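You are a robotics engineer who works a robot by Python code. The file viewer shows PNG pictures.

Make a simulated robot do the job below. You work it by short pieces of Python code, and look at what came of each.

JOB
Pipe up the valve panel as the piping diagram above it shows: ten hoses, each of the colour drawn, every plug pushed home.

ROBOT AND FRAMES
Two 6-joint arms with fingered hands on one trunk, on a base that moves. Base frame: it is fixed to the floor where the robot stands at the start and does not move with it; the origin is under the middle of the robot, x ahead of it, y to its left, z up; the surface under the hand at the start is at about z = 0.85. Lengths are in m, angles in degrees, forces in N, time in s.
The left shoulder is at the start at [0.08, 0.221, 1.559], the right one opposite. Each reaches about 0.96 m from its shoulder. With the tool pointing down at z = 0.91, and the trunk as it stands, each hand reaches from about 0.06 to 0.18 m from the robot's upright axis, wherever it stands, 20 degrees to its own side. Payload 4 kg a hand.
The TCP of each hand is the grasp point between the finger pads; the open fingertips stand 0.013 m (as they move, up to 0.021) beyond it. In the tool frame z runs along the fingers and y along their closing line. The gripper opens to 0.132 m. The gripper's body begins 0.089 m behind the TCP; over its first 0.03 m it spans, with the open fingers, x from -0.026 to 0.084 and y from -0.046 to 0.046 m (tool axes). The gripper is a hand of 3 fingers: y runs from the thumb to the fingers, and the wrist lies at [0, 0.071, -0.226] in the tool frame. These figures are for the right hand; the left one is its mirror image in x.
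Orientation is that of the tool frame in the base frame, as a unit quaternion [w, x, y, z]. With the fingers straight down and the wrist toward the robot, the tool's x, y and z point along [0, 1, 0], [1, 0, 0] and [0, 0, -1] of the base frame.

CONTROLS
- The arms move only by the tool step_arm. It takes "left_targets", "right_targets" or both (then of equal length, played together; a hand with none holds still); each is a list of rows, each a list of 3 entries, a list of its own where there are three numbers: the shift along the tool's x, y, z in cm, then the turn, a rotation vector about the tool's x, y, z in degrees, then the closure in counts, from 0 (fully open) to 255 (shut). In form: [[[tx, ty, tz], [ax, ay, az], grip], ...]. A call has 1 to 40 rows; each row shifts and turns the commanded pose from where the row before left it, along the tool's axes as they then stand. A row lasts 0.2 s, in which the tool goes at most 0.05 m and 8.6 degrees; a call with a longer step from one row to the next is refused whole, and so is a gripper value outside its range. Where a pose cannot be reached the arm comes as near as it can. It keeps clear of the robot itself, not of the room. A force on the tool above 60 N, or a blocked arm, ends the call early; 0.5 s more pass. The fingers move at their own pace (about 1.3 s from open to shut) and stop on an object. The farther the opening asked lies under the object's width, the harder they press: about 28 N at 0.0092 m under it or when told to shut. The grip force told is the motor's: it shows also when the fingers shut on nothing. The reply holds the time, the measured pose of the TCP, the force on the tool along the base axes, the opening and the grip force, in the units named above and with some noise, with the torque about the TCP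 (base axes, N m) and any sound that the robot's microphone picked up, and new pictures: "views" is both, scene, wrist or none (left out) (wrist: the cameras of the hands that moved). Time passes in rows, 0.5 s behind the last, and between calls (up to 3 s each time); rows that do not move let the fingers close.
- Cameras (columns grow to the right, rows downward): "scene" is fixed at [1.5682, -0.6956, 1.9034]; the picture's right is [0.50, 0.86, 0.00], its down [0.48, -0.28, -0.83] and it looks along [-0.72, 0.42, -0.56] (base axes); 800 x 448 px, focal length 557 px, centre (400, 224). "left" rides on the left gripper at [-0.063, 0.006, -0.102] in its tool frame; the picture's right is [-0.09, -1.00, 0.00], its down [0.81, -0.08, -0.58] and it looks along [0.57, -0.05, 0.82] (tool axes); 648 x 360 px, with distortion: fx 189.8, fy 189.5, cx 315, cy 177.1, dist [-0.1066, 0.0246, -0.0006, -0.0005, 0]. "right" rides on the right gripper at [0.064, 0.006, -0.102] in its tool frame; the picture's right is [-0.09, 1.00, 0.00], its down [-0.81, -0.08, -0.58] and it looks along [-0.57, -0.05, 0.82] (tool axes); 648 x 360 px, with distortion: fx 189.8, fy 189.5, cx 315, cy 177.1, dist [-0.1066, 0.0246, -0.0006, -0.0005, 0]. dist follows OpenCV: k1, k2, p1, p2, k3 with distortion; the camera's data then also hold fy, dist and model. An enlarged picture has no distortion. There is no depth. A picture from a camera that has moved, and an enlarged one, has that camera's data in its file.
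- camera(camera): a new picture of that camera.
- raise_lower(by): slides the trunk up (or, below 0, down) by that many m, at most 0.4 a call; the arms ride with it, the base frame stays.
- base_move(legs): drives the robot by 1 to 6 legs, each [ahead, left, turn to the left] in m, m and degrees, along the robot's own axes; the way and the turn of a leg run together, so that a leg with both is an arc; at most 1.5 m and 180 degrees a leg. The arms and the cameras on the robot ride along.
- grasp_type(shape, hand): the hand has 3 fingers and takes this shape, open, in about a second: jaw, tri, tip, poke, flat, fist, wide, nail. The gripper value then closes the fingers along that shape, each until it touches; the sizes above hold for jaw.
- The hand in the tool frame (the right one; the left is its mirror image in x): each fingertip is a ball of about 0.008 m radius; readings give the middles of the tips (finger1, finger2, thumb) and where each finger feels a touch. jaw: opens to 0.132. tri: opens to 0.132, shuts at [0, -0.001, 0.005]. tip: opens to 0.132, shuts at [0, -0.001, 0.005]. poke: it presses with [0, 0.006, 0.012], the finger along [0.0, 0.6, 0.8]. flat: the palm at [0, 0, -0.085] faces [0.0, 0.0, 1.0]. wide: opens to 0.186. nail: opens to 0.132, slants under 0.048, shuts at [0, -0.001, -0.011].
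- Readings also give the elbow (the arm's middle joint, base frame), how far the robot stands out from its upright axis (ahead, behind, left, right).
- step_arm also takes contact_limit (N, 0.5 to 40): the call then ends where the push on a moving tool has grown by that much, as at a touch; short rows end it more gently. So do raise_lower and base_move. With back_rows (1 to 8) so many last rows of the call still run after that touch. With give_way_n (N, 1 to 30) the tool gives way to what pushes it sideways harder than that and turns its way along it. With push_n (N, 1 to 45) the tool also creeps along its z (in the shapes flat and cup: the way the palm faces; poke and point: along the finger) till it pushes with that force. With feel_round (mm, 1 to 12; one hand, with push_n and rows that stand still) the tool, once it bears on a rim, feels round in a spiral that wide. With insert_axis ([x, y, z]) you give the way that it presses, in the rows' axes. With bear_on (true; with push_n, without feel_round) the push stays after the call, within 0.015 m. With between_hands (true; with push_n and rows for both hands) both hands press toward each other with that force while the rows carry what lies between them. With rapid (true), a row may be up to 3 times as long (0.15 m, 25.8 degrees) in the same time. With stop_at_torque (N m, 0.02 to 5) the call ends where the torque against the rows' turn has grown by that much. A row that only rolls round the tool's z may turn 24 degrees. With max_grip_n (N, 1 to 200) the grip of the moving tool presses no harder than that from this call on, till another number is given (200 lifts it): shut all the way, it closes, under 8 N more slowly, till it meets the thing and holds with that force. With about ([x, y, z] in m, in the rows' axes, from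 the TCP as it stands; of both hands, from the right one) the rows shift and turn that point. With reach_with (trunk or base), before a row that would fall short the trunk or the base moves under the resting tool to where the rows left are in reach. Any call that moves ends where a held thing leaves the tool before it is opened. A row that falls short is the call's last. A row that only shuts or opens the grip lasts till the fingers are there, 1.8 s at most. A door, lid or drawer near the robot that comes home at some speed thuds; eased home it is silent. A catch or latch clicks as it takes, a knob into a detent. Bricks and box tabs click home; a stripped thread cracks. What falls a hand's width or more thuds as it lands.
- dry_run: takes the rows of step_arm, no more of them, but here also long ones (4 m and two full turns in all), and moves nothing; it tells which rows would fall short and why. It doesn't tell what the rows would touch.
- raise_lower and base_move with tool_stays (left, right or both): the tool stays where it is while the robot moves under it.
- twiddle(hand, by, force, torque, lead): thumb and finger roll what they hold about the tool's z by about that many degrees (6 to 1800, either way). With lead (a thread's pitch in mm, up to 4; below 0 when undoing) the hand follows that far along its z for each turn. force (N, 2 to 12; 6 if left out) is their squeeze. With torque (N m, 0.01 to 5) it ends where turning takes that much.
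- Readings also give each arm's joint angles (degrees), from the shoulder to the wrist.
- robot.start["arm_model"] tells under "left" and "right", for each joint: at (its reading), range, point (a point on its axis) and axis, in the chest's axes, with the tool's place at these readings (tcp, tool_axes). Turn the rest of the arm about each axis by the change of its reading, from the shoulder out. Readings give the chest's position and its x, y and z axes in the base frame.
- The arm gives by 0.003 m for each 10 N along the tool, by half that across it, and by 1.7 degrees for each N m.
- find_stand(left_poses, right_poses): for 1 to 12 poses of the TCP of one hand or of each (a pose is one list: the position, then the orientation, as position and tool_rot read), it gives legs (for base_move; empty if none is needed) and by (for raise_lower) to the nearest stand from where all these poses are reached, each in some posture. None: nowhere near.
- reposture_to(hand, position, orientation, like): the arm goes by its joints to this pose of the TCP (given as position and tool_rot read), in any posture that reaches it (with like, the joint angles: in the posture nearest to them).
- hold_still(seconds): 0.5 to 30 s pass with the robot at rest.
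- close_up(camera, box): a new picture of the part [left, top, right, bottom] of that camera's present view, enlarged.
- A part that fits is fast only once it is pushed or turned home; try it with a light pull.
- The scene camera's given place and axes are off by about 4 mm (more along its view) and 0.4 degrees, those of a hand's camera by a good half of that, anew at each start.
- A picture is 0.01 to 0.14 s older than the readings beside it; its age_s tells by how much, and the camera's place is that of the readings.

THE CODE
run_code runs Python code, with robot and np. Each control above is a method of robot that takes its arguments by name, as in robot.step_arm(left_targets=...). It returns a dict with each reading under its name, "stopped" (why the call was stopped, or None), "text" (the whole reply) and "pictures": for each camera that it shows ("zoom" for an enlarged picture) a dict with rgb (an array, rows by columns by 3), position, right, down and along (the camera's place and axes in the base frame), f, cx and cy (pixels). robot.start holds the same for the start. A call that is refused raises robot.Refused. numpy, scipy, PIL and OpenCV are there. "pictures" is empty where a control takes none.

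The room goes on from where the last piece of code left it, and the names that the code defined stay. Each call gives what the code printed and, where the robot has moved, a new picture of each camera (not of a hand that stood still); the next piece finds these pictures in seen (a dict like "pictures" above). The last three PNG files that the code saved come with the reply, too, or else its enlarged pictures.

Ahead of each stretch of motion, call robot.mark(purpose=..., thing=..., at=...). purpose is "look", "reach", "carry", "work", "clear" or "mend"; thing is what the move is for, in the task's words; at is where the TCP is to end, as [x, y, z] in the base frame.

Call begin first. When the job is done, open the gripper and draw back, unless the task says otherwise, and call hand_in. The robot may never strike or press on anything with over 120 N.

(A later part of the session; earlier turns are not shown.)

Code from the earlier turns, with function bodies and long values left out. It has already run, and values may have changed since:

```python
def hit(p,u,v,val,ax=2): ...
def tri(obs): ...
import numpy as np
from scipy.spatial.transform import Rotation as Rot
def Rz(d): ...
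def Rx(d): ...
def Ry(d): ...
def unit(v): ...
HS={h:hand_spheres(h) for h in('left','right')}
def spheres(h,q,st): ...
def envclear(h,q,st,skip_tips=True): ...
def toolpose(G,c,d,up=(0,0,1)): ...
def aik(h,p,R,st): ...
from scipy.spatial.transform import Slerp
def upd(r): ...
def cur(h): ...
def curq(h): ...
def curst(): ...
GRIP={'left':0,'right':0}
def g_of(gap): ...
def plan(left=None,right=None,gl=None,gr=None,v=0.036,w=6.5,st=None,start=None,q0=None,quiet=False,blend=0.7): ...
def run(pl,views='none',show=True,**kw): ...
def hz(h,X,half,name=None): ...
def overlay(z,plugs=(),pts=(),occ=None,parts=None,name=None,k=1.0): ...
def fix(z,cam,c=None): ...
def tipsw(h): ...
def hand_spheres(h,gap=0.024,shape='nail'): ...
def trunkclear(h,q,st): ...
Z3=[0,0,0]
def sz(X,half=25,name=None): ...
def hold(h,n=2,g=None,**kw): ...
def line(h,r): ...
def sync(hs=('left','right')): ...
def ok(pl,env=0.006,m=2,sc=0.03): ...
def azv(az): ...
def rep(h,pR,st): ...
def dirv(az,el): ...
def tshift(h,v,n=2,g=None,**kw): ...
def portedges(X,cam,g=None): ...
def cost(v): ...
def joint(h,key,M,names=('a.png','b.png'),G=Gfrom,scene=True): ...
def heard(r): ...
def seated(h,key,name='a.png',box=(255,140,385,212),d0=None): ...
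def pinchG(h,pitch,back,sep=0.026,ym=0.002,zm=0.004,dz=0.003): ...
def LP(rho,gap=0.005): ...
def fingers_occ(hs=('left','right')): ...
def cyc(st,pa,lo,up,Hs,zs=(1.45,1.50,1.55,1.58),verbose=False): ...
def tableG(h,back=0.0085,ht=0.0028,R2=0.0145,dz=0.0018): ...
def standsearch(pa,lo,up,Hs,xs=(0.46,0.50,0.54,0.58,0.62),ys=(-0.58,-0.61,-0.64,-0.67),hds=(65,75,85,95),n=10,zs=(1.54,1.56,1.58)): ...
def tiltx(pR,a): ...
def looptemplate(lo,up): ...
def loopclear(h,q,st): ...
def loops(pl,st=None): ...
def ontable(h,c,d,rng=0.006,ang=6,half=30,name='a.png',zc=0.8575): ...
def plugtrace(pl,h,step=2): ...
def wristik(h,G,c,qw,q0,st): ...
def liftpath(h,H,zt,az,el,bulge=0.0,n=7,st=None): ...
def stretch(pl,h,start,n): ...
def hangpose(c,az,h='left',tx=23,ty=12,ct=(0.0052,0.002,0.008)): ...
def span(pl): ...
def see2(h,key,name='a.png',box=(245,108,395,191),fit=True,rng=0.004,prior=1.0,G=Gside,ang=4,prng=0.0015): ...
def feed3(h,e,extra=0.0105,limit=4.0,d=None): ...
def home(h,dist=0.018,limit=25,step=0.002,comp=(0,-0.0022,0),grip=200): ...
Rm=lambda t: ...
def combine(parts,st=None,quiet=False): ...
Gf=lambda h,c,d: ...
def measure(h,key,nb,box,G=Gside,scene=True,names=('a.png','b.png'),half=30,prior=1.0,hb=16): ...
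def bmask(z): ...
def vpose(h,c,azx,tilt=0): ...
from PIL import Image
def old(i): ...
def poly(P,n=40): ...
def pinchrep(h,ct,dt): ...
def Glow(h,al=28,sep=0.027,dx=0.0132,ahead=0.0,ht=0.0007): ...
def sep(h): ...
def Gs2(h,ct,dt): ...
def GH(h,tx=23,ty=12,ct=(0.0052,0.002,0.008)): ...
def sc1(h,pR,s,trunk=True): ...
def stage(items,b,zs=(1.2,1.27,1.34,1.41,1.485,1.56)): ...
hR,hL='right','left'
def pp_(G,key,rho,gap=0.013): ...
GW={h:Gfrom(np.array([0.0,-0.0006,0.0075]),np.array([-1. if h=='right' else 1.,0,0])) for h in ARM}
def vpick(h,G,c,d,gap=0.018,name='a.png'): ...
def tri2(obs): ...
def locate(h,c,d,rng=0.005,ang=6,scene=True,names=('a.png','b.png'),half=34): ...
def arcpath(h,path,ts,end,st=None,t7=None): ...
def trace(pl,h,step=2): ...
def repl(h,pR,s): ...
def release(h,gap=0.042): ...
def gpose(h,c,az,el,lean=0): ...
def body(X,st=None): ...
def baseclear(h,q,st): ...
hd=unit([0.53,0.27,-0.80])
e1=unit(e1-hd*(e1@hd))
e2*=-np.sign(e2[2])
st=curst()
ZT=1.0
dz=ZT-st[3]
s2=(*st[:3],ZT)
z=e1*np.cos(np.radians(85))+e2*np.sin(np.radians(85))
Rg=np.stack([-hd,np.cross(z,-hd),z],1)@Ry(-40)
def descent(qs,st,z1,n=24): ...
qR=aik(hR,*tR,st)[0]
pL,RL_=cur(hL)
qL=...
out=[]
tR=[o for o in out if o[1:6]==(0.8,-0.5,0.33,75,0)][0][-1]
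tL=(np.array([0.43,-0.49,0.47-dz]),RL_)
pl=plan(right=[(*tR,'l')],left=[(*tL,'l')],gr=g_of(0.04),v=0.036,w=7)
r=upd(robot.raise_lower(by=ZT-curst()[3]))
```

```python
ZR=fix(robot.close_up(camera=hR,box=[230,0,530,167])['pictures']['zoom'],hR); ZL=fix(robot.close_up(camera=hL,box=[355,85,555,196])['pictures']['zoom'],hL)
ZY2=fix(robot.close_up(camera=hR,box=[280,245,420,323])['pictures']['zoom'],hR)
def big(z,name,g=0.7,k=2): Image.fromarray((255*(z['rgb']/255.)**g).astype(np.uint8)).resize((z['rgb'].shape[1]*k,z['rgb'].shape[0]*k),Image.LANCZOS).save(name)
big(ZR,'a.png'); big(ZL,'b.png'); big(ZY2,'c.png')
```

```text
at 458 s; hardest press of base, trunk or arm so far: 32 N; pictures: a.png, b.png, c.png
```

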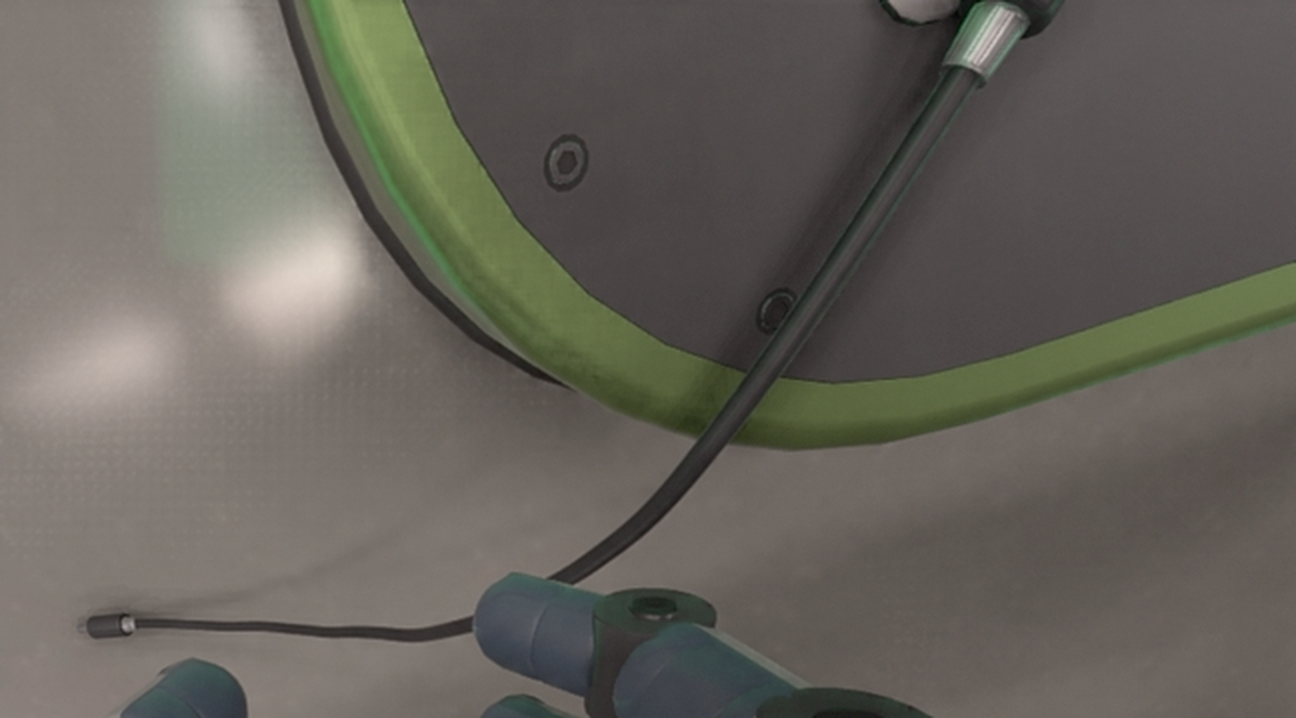

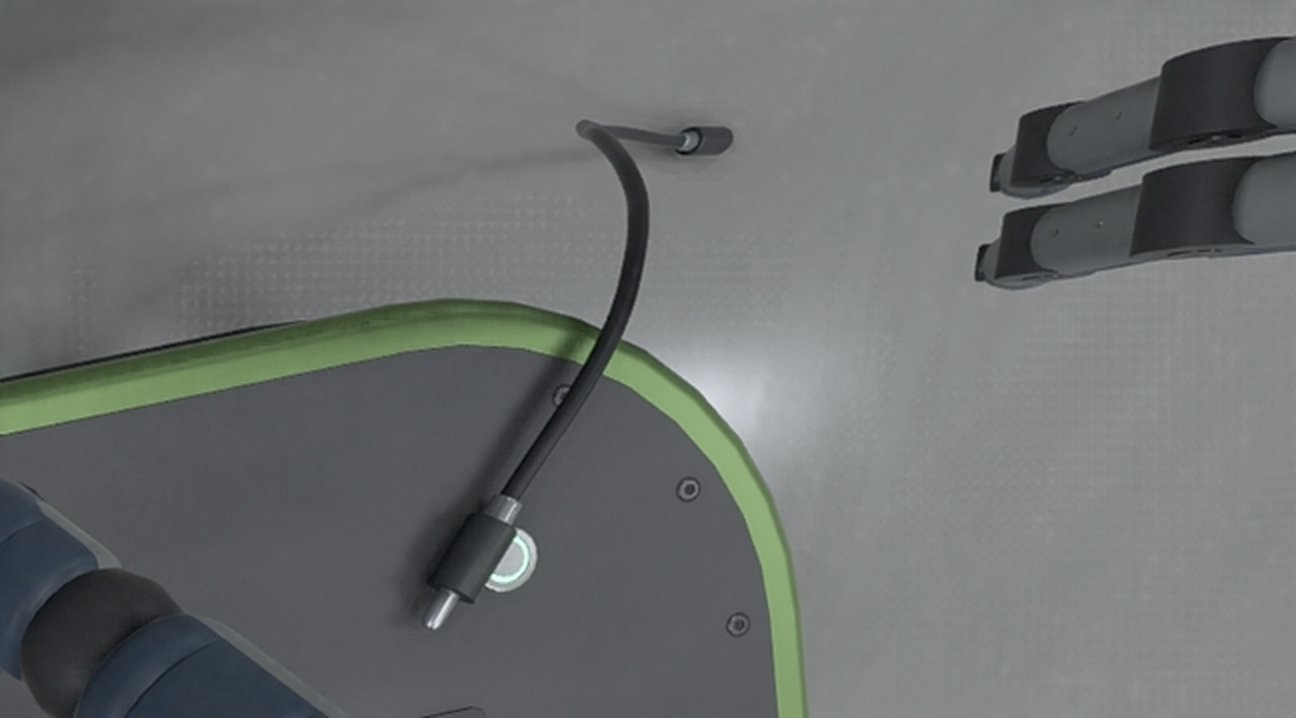

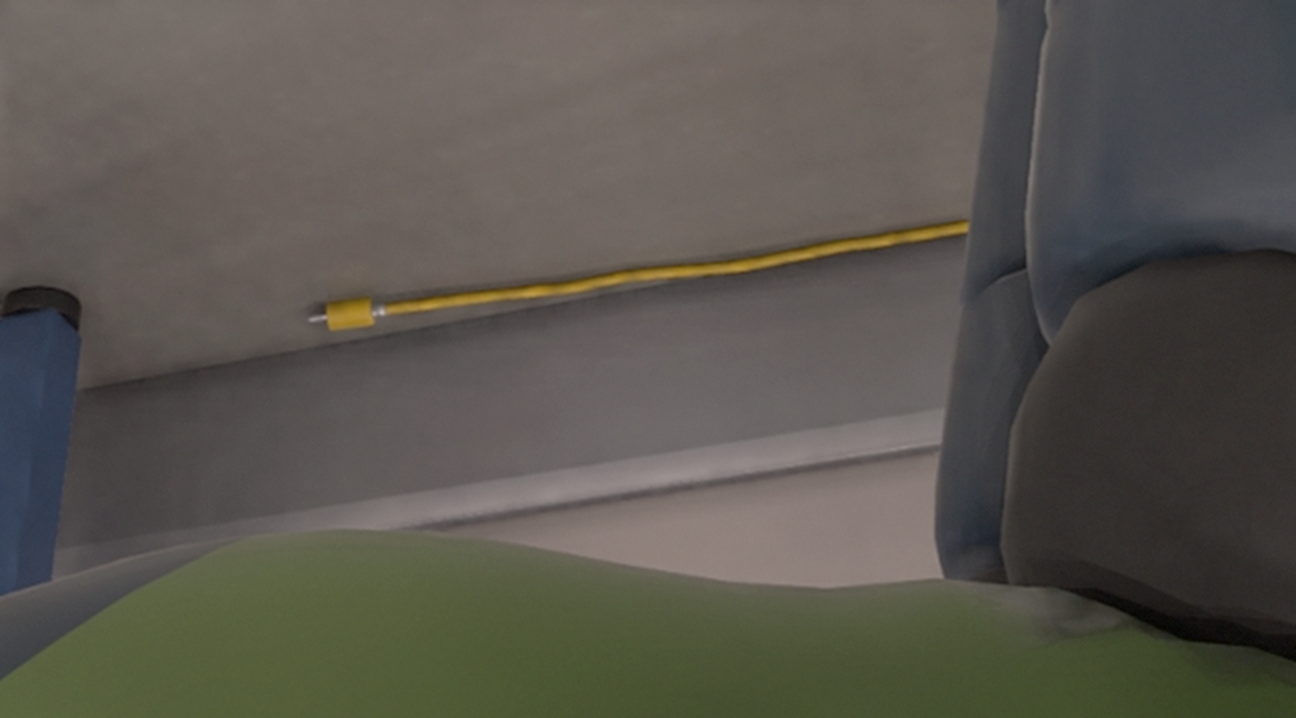

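```python
cr=np.array([(963,72),(905,170),(840,272),(780,355),(720,435),(670,497),(620,542),(565,577),(470,625),(420,635),(340,632),(250,627),(135,623)])/2
cl=np.array([(512,495),(545,445),(585,385),(615,325),(635,260),(639,210),(628,170),(605,140),(585,128),(620,133),(650,138),(680,141)])/2
def curve3(Za,ca,Zb,cb):
    cb=poly(np.c_[cb,np.zeros(len(cb))],400)[:,:2]; out=[]; j0=0
    for u,v in ca:
        res=[tri([(Za,u,v),(Zb,*w)]) for w in cb[j0:j0+130]]; j=int(np.argmin([e[1][0] for e in res])); out.append((*res[j][0],res[j][1][0])); j0=max(0,j0+j-5)
    return np.array(out)
K=curve3(ZR,cr,ZL,cl); print(K.round(4)); print(np.cumsum(np.linalg.norm(np.diff(K[:,:3],axis=0),axis=1)).round(3))
print('screws',tri([(ZR,566/2,162/2),(ZL,688/2,489/2)]),tri([(ZR,778/2,310/2),(ZL,563/2,397/2)]))
zb=tri([(ZR,566/2,162/2),(ZL,688/2,489/2)])[0][2]
print('rim',[body(hit(ZR,u/2,v/2,zb-0.01,2)).round(3)[:2].tolist() for u,v in((1290,322),(880,443),(790,449),(690,437),(580,390),(480,315),(390,205),(330,80))])
print('y3 far',hit(ZY2,350/2,314/2,0.0075,2),'leg',hit(ZY2,42/2,295/2,0,2),'skirting',hit(ZY2,80/2,390/2,0,2),hit(ZY2,960/2,238/2,0,2))
P=fix(robot.camera(camera=hR)['pictures'][hR],hR); print('legs',hit(P,563,83,0,2),hit(P,507,229,0,2),hit(P,171,203,0,2),hit(P,193,194,0,2))
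```

```text
[[ 0.6708 -0.5453  0.2654  0.0001]
 [ 0.6801 -0.5346  0.2667  0.    ]
 [ 0.6914 -0.5225  0.2674  0.0001]
 [ 0.7022 -0.5114  0.2663  0.    ]
 [ 0.7138 -0.4989  0.2633  0.0001]
 [ 0.7241 -0.4869  0.2583  0.    ]
 [ 0.735  -0.4765  0.2501  0.0001]
 [ 0.7483 -0.4664  0.2378  0.    ]
 [ 0.7772 -0.4423  0.1984  0.0001]
 [ 0.7973 -0.4286  0.165   0.    ]
 [ 0.8332 -0.4271  0.1326  0.    ]
 [ 0.8853 -0.425   0.084   0.    ]
 [ 0.9692 -0.4283  0.0219  0.    ]]
[0.014 0.031 0.046 0.064 0.08  0.097 0.118 0.173 0.214 0.262 0.334 0.438]
screws (array([ 0.7352, -0.5577,  0.2577]), [0.0011204251338453057, 0.0011204251338450344]) (array([ 0.6982, -0.5187,  0.2576]), [0.0010033150517123838, 0.0010033150517123753])
rim [[0.247, -0.049], [0.245, -0.135], [0.239, -0.155], [0.229, -0.178], [0.21, -0.202], [0.188, -0.221], [0.163, -0.234], [0.142, -0.239]]
y3 far [1.0799 0.3002 0.0075] leg [1.2444 0.2292 0.    ] skirting [1.276  0.3455 0.    ] [0.7353 0.3577 0.    ]
legs [ 0.2543 -0.3192  0.    ] [0.2417 0.239  0.    ] [ 1.354  -0.3374  0.    ] [ 1.2529 -0.3421  0.    ]
at 458 s; hardest press of base, trunk or arm so far: 32 N; pictures: none, as the robot has not moved
```

```python
def baseclear(h,q,st):
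    C,r=spheres(h,q,st); Cb=(C-np.array([st[0],st[1],0]))@Rz(st[2])
    dx=np.maximum(np.abs(Cb[:,0])-0.14,0); dy=np.maximum(np.abs(Cb[:,1])-0.135,0); dr=np.hypot(dx,dy)-0.118; dzz=Cb[:,2]-0.26
    d=np.hypot(np.maximum(dr,0),np.maximum(dzz,0))+np.minimum(np.maximum(dr,dzz),0)
    return round(float((d-r).min()),3),round(float((C[:,2]-r).min()),3)
st=curst(); Q=np.array([0.758,-0.458,0.2255]); hd=unit([0.53,0.43,-0.71]); e1=unit([-0.43,0.53,0]); e2=np.cross(hd,e1); e2*=-np.sign(e2[2]); out=[]
for a_ in range(45,136,10):
    for sk in(-35,-25,-15,0):
        z=e1*np.cos(np.radians(a_))+e2*np.sin(np.radians(a_)); R_=np.stack([-hd,np.cross(z,-hd),z],1)@Ry(sk); p_=Q+0.004*R_[:,2]
        q=aik(hR,p_,R_,st); q2=aik(hR,p_-0.05*R_[:,2],R_,st)
        if not q: continue
        v=min(sc1(hR,(p_,R_),st),sc1(hR,(p_-0.05*R_[:,2],R_),st)); out.append((round(v),a_,sk,baseclear(hR,q[0],st),np.round(q[0]).astype(int).tolist(),R_[:,2].round(2).tolist(),(p_,R_)))
for o in sorted(out,key=lambda t:-t[0])[:16]: print(o[:-1])
```

```text
(15, 45, 0, (0.005, 0.199), [42, 1, 48, 11, -94, -84], [-0.84, 0.23, -0.49])
(12, 55, 0, (0.006, 0.201), [35, 2, 49, 6, -97, -79], [-0.82, 0.07, -0.57])
(10, 55, -15, (0.008, 0.2), [31, -10, 69, 5, -94, -66], [-0.65, 0.18, -0.73])
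(10, 65, -15, (0.01, 0.203), [24, -7, 68, -1, -98, -63], [-0.61, 0.03, -0.79])
(8, 65, 0, (0.008, 0.204), [28, 4, 47, 1, -100, -75], [-0.77, -0.08, -0.63])
(8, 75, -25, (0.014, 0.205), [12, -10, 74, -7, -99, -51], [-0.41, -0.03, -0.91])
(7, 45, -15, (0.004, 0.198), [39, -11, 68, 10, -91, -71], [-0.67, 0.33, -0.66])
(6, 75, -15, (0.013, 0.206), [17, -4, 65, -6, -102, -60], [-0.54, -0.12, -0.83])
(6, 75, 0, (0.011, 0.207), [21, 7, 43, -4, -102, -72], [-0.7, -0.24, -0.67])
(6, 85, -35, (0.019, 0.208), [0, -11, 77, -14, -101, -40], [-0.19, -0.06, -0.98])
(4, 85, -25, (0.018, 0.206), [6, -7, 70, -12, -103, -50], [-0.33, -0.16, -0.93])
(4, 85, 0, (0.014, 0.204), [15, 12, 36, -8, -103, -69], [-0.61, -0.38, -0.69])
(3, 75, -35, (0.014, 0.205), [6, -15, 80, -9, -96, -40], [-0.27, 0.06, -0.96])
(2, 85, -15, (0.016, 0.205), [10, -1, 61, -10, -105, -58], [-0.45, -0.26, -0.85])
(2, 95, -35, (0.023, 0.205), [-6, -8, 72, -19, -105, -40], [-0.1, -0.18, -0.98])
(0, 65, -25, (0.011, 0.202), [19, -13, 77, -2, -95, -53], [-0.47, 0.11, -0.87])
at 458 s; hardest press of base, trunk or arm so far: 32 N; pictures: none, as the robot has not moved
```

```python
Q=np.array([0.765,-0.452,0.2155]); hd=unit([0.51,0.42,-0.73]); e1=unit([-0.42,0.51,0]); e2=np.cross(hd,e1); e2*=-np.sign(e2[2])
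z=e1*np.cos(np.radians(77))+e2*np.sin(np.radians(77)); Rg=np.stack([-hd,np.cross(z,-hd),z],1)@Ry(-25); pg=Q-0.0005*Rg[:,2]*0+0.003*Rg[:,2]
pre=(pg-0.04*Rg[:,2],Rg); print(rep(hR,(pg,Rg),st),baseclear(hR,aik(hR,pg,Rg,st)[0],st))
pl=plan(right=[(*pre,'l')],gr=g_of(0.034),v=0.03,w=7); ok(pl); print([baseclear(hR,q,st)[0] for q in pl['QQ'][hR]])
r=run(pl,show=False); line(hR,r); sync()
zq=fix(hz(hR,Q,70),hR); zl=fix(hz(hL,Q,45),hL); KK=poly(K[:,:3],120)
for z_,n_ in((zq,'a.png'),(zl,'b.png')): overlay(z_,[],[KK,tipsw(hR)],name=n_)
```

```text
[13, -6, 68, -9, -99, -53] m16/J4 env 0.212 table tr 0.05 (0.024, 0.197)
right 10 rows {'margin': (9.8, 9, 'J4'), 'env': (0.168, 1, 28, 'apron'), 'trunk': 0.012, 'jump': 5} end [  16.   -8.   77.  -11. -105.  -57.]
arm-arm (0.207, 0)
[0.055, 0.05, 0.043, 0.037, 0.034, 0.033, 0.036, 0.039, 0.039, 0.039]
right t 460.2 F [0.3, 0.1, 0.0] M [0.0, 0.0, 0.0] gap 0.034 grip 0.1 tips [[0.0111, 0.0259, 0.0052], [-0.0119, 0.0253, 0.0048], [0.0002, -0.0251, 0.0044]] touch None  []
at 460 s; hardest press of base, trunk or arm so far: 32 N; pictures: scene, right, a.png, b.png
```

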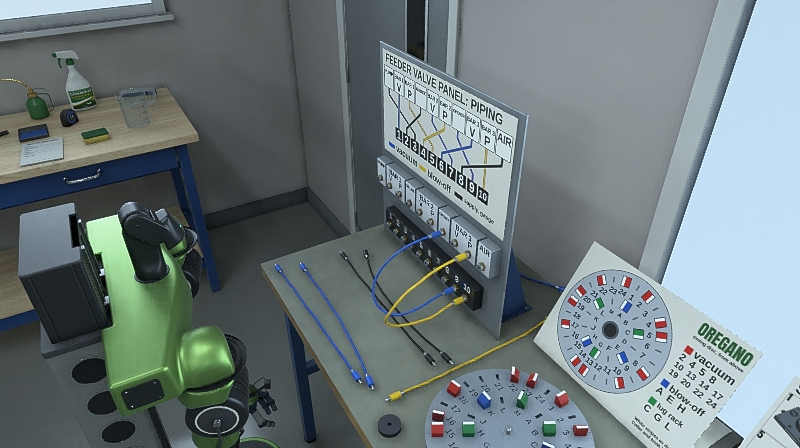

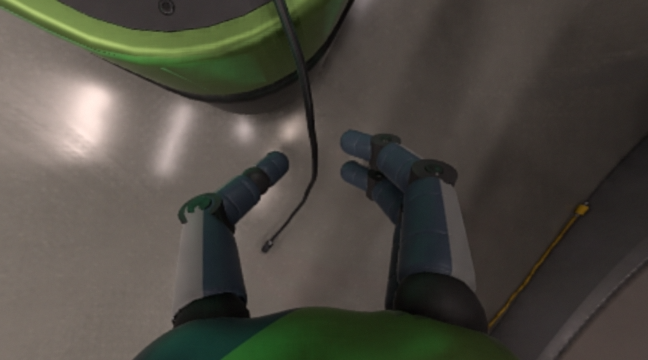

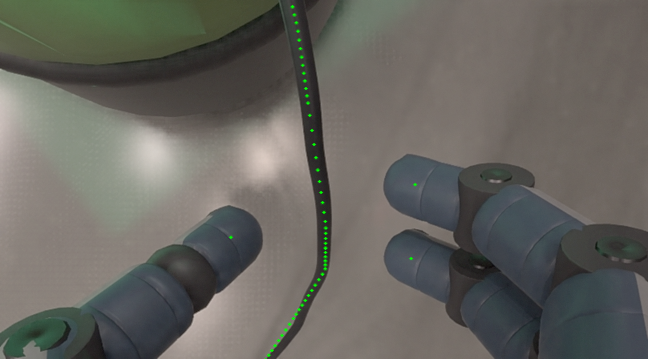

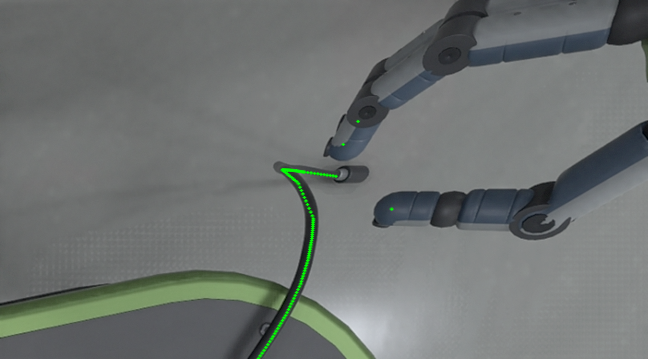

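```python
p,R=cur(hR); Kt=(KK-p)@R; i=np.argmin(np.abs(Kt[:70,0])); print((Kt[[np.argmin(np.abs(Kt[:,0]-x)) for x in(0.012,0,-0.012)]]*1e3).round(1))
v=np.array([0,Kt[i,1],Kt[i,2]+0.003]); print(v)
r=tshift(hR,v,4); line(hR,r)
r=hold(hR,1,255,max_grip_n=10); line(hR,r); sync((hR,))
zq=hz(hR,Q,50,'a.png'); zl=hz(hL,Q,30,'b.png')
```

```text
[[10.5 -0.5 31.8]
 [ 0.5 -0.3 36.2]
 [-9.6 -0.2 40.6]]
[ 0.     -0.0007  0.0268]
right t 461.5 F [-0.2, -0.4, 0.4] M [0.0, 0.0, 0.02] gap 0.034 grip 0.1 tips [[0.0111, 0.0259, 0.0052], [-0.0119, 0.0253, 0.0048], [0.0002, -0.0251, 0.0044]] touch None  []
right t 463.3 F [-0.28, -0.11, -0.03] M [-0.02, -0.03, 0.02] gap 0.0 grip 10.0 tips [[0.0119, 0.0084, 0.007], [-0.0115, 0.004, 0.0074], [0.0005, -0.0091, 0.0063]] touch None  []
at 464 s; hardest press of base, trunk or arm so far: 32 N; pictures: scene, right, a.png, b.png
```

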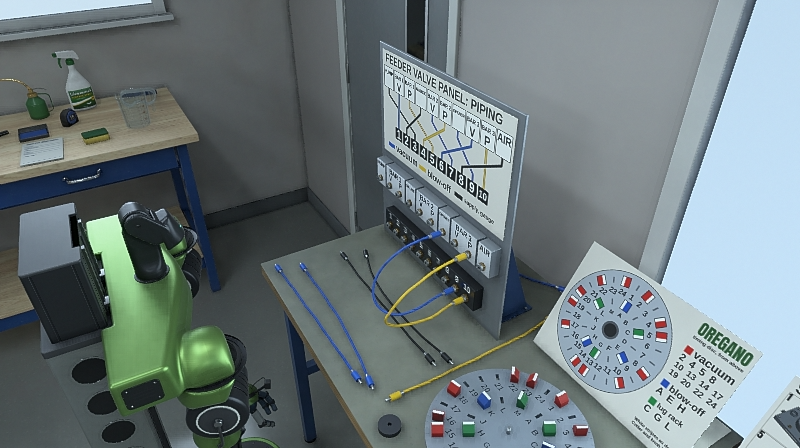

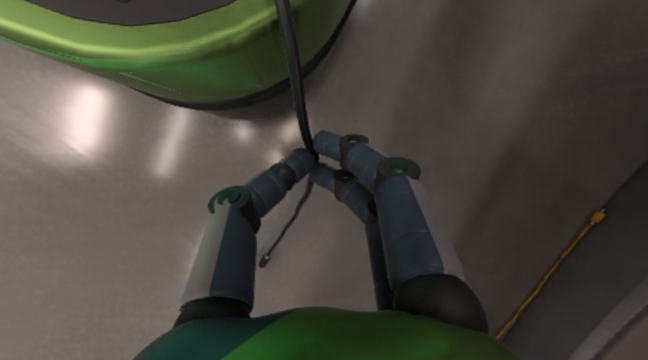

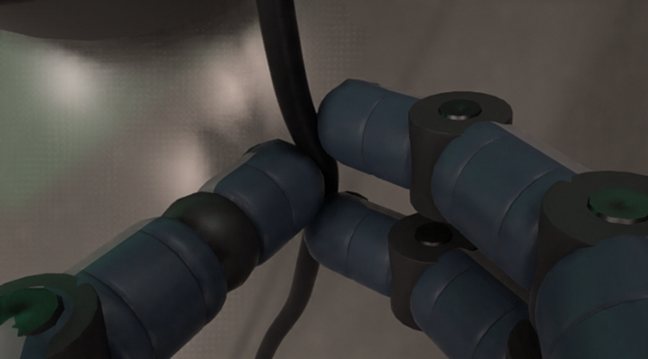

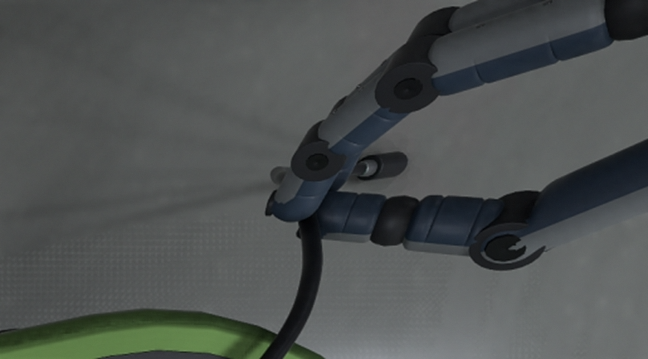

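```python
rows=[[Z3,Z3,g_of(0.022)],[[0,0,0.8],Z3,g_of(0.022)],[[0,0,0.7],Z3,g_of(0.022)],[Z3,Z3,g_of(0.022)]]
r=upd(robot.step_arm(right_targets=rows)); GRIP[hR]=g_of(0.022); line(hR,r); zq=hz(hR,Q,50,'c.png')
r=hold(hR,1,255,max_grip_n=10); line(hR,r); sync((hR,))
zq=hz(hR,Q,50,'a.png'); zl=hz(hL,Q,30,'b.png')
```

```text
right t 465.6 F [0.1, -0.2, -1.1] M [-0.03, 0.0, -0.03] gap 0.0229 grip 0.1 tips [[0.012, 0.0192, 0.0045], [-0.0123, 0.019, 0.0046], [0.0003, -0.0197, 0.0037]] touch None  []
right t 467.3 F [0.09, -0.16, 0.05] M [-0.01, -0.02, -0.03] gap 0.0 grip 5.3 tips [[0.0123, 0.0044, 0.0066], [-0.0126, 0.0058, 0.0062], [0.0, -0.0042, 0.0057]] touch None  []
at 470 s; hardest press of base, trunk or arm so far: 32 N; pictures: scene, right, c.png, a.png, b.png
```

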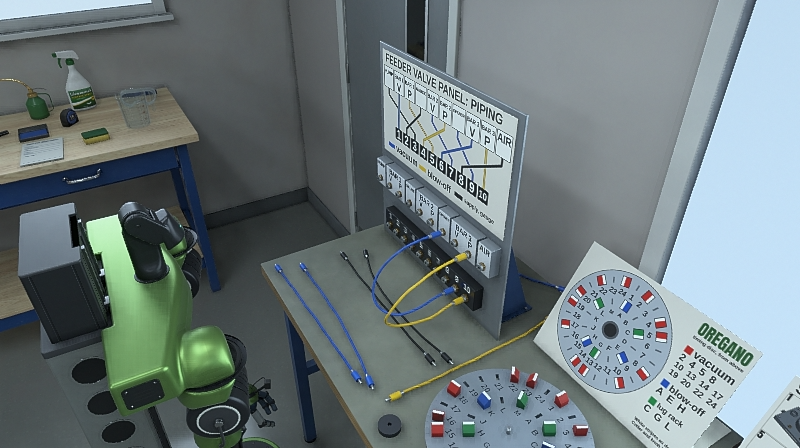

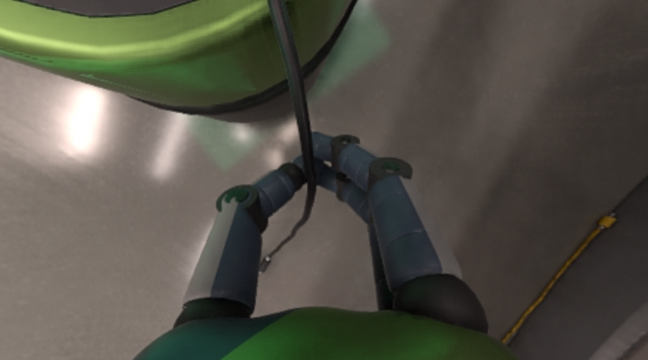

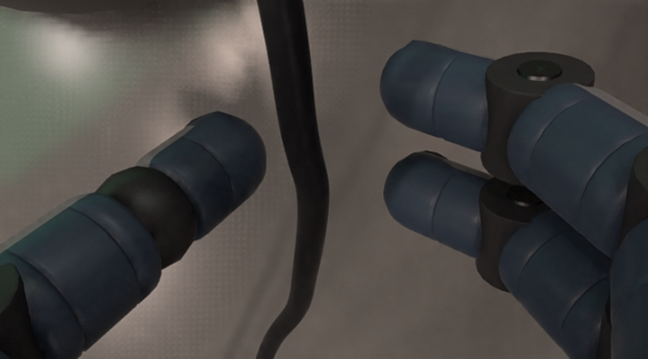

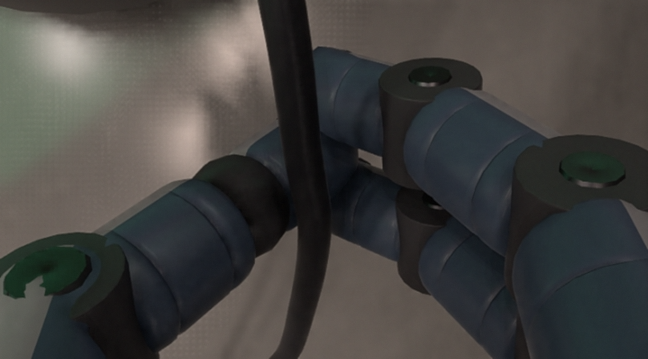

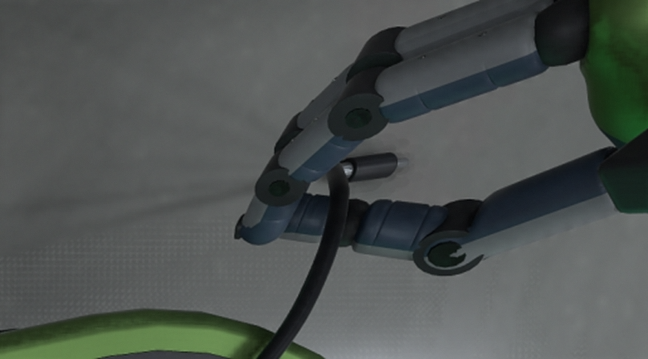

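```python
HS[hR]=hand_spheres(hR,0.002,'jaw'); st=curst(); p,R=cur(hR)
def vdown(h,c,camaz,tilt=0,lean=0):
    """tool down with the camera towards camaz; tilt: tips away from the camera's side; lean: about tool x"""
    sg=1 if h=='right' else -1; a=azv(camaz); zz=unit(np.array([0,0,-1.])-np.tan(np.radians(tilt))*a); xx=sg*unit(a-zz*(a@zz)); return np.array(c,float),np.stack([xx,np.cross(zz,xx),zz],1)@Rx(lean)
tR=vdown(hR,(0.81,-0.505,0.35),245,5); q=aik(hR,*tR,st)[0]; descent({hR:q,hL:curq(hL)},(*st[:3],1.575),1.0)
pl=plan(right=[(p+[0.012,-0.005,0.06],Slerp([0,1],Rot.from_matrix([R,tR[1]]))(0.55).as_matrix(),'l'),(*tR,'l')],v=0.016,w=4); ok(pl,m=2)
robot.mark(purpose='mend',thing='black hose, lifted back to the table',at=[0.5,-0.24,1.19])
r=run(pl,show=False); line(hR,r); sync()
for h,n_ in((hR,'a.png'),(hL,'b.png')):
    P=robot.camera(camera=h)['pictures'][h]; big(P,n_,0.8)
```

```text
right [-7, -34, 115, -36, -98, -57] worst 0.061 (28, 'table') 1.25 base (0.082, 0.337) trunk 0.044
left [-16, -53, 136, 46, -64, 66] worst 0.082 (26, 'table') 1.25 base (0.191, 0.451) trunk 0.08
right 15 rows {'margin': (14.3, 7, 'J4'), 'env': (0.163, 12, 28, 'apron'), 'trunk': 0.019, 'jump': 4} end [ -7. -34. 115. -36. -98. -57.]
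arm-arm (0.211, 14)
right t 474.6 F [0.1, -0.3, 0.1] M [-0.03, -0.01, 0.0] gap 0.0 grip 9.8 tips [[0.0123, 0.003, 0.0064], [-0.0122, 0.0041, 0.005], [-0.0002, -0.002, 0.0042]] touch None  []
at 477 s; hardest press of base, trunk or arm so far: 32 N; pictures: scene, right, a.png, b.png
```

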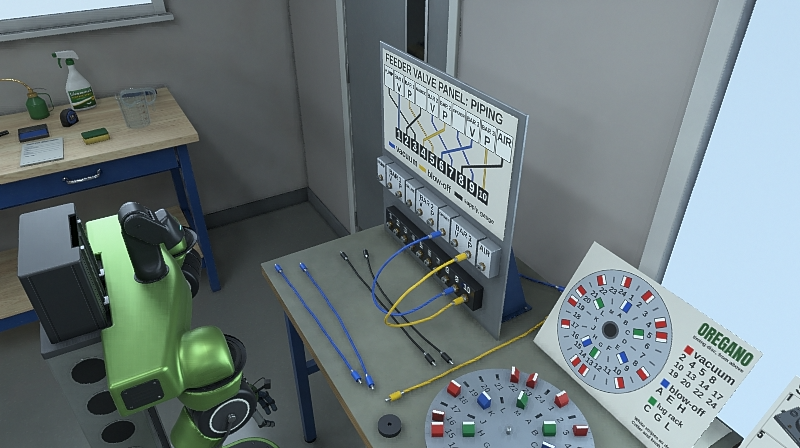

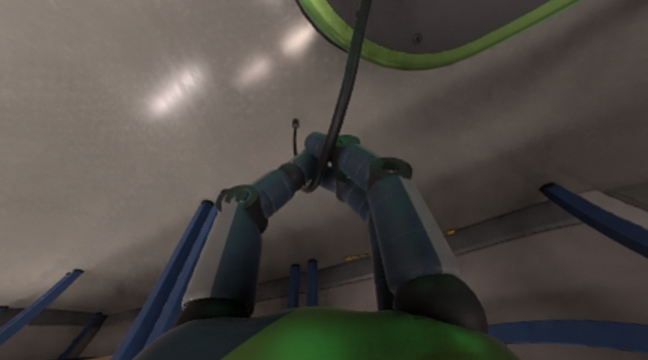

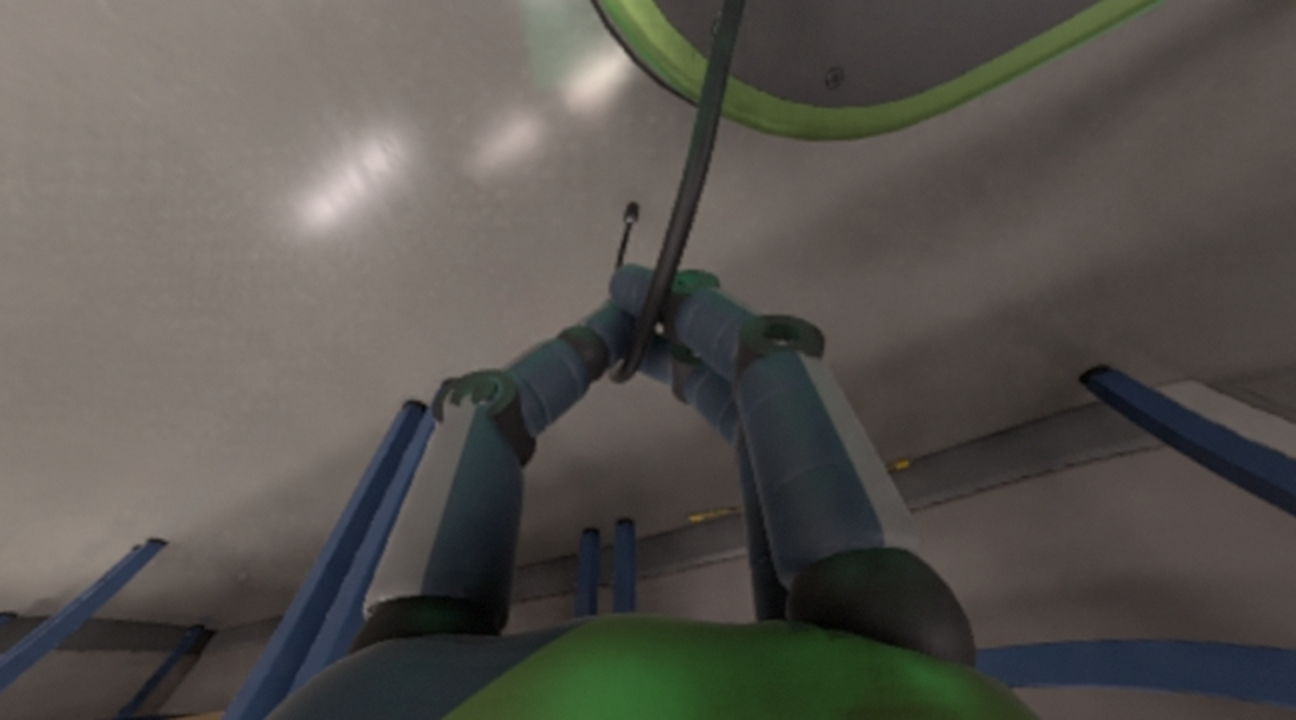

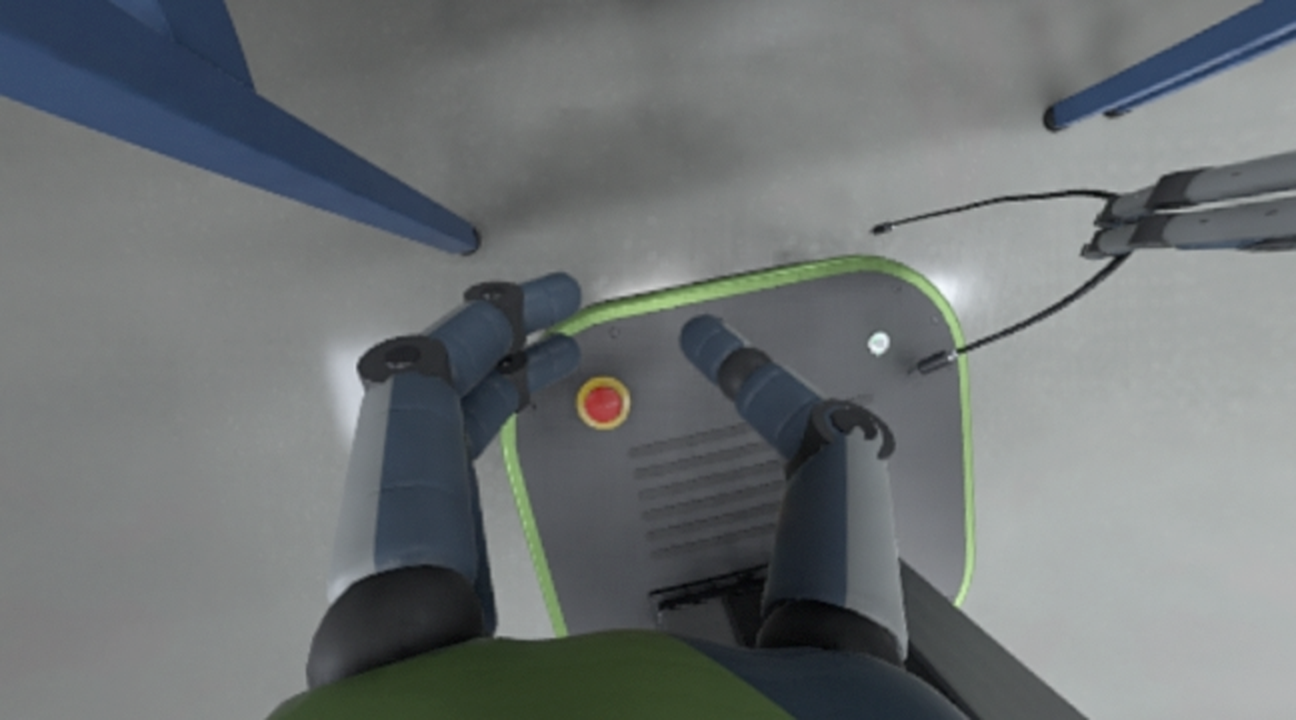

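```python
FR=[fix(robot.camera(camera=h)['pictures'][h],h) for h in(hL,hR)]
r=upd(robot.raise_lower(by=0.28)); line(hR,r); sync()
FR+=[fix(robot.camera(camera=h)['pictures'][h],h) for h in(hL,hR)]
big(FR[2],'a.png',0.8); big(FR[3],'b.png',0.8)
```

```text
right t 486.2 F [-0.8, 0.5, -0.6] M [0.03, -0.01, -0.01] gap 0.0 grip 10.0 tips [[0.0123, 0.003, 0.0064], [-0.0122, 0.0041, 0.005], [-0.0002, -0.002, 0.0042]] touch None  []
at 489 s; hardest press of base, trunk or arm so far: 32 N; pictures: scene, right, left, a.png, b.png
```

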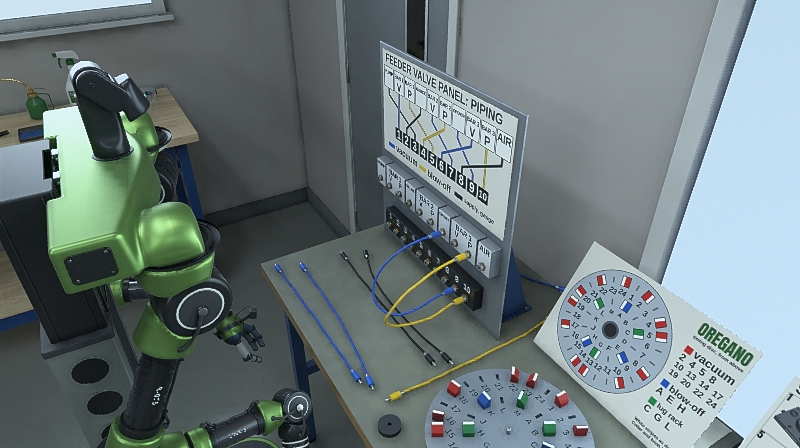

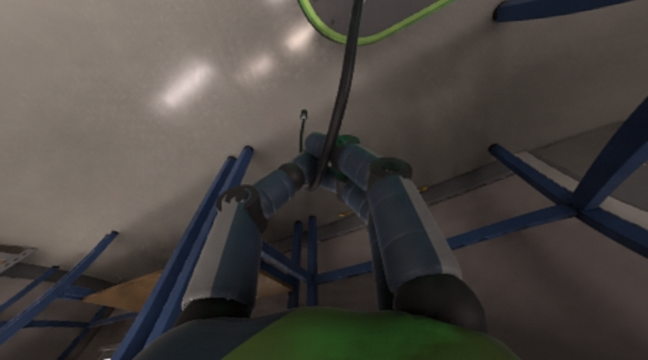

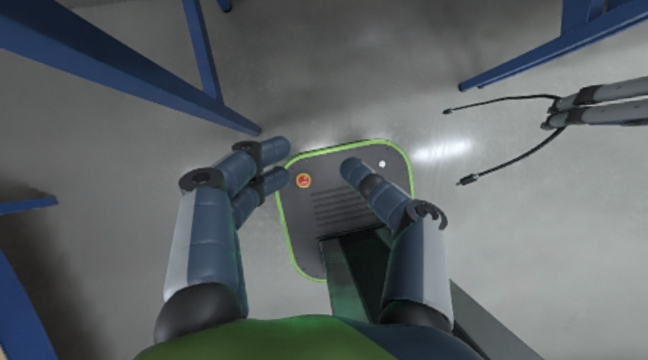

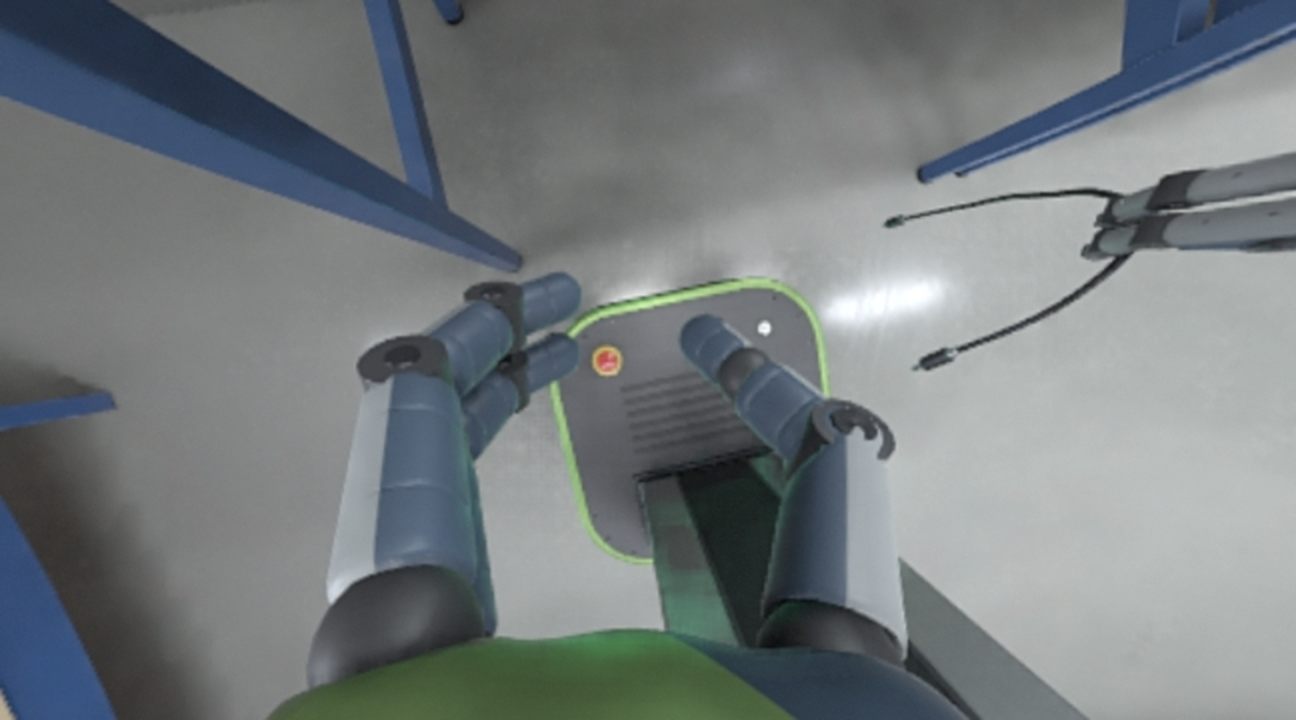

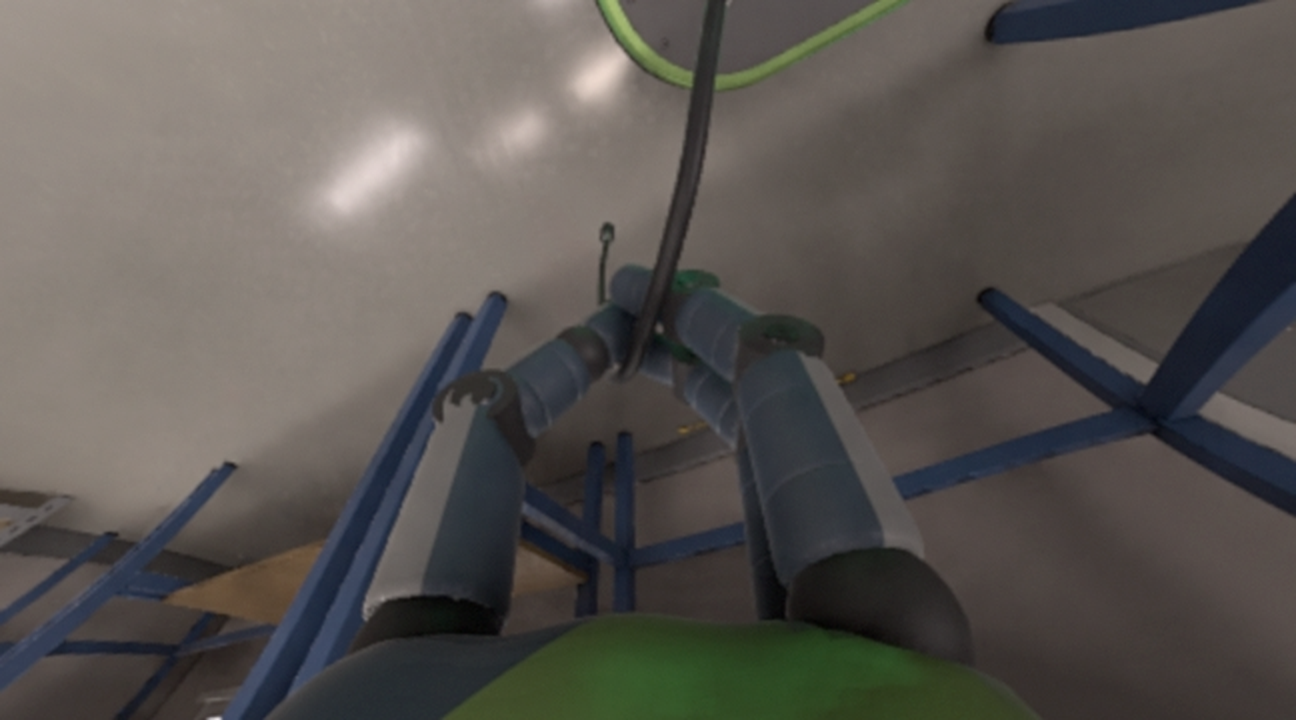

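```python
r=upd(robot.raise_lower(by=1.572-curst()[3])); line(hR,r); sync(); p,R=cur(hR); print(p)
ZL=fix(robot.close_up(camera=hL,box=[410,60,610,171+30])['pictures']['zoom'],hL); big(ZL,'a.png',0.8)
z=sz(p+[-0.02,0,-0.1],70,'b.png'); ZS_=fix(z,'scene')
P=fix(robot.camera(camera=hR)['pictures'][hR],hR); PLf=fix(robot.camera(camera=hL)['pictures'][hL],hL)
```

```text
right t 493.9 F [0.4, 0.1, -1.1] M [-0.01, -0.04, -0.02] gap 0.0 grip 9.7 tips [[0.0123, 0.003, 0.0064], [-0.0122, 0.0041, 0.005], [-0.0002, -0.002, 0.0042]] touch None  []
[ 0.809  -0.5065  0.9285]
at 494 s; hardest press of base, trunk or arm so far: 32 N; pictures: scene, right, left, a.png, b.png
```

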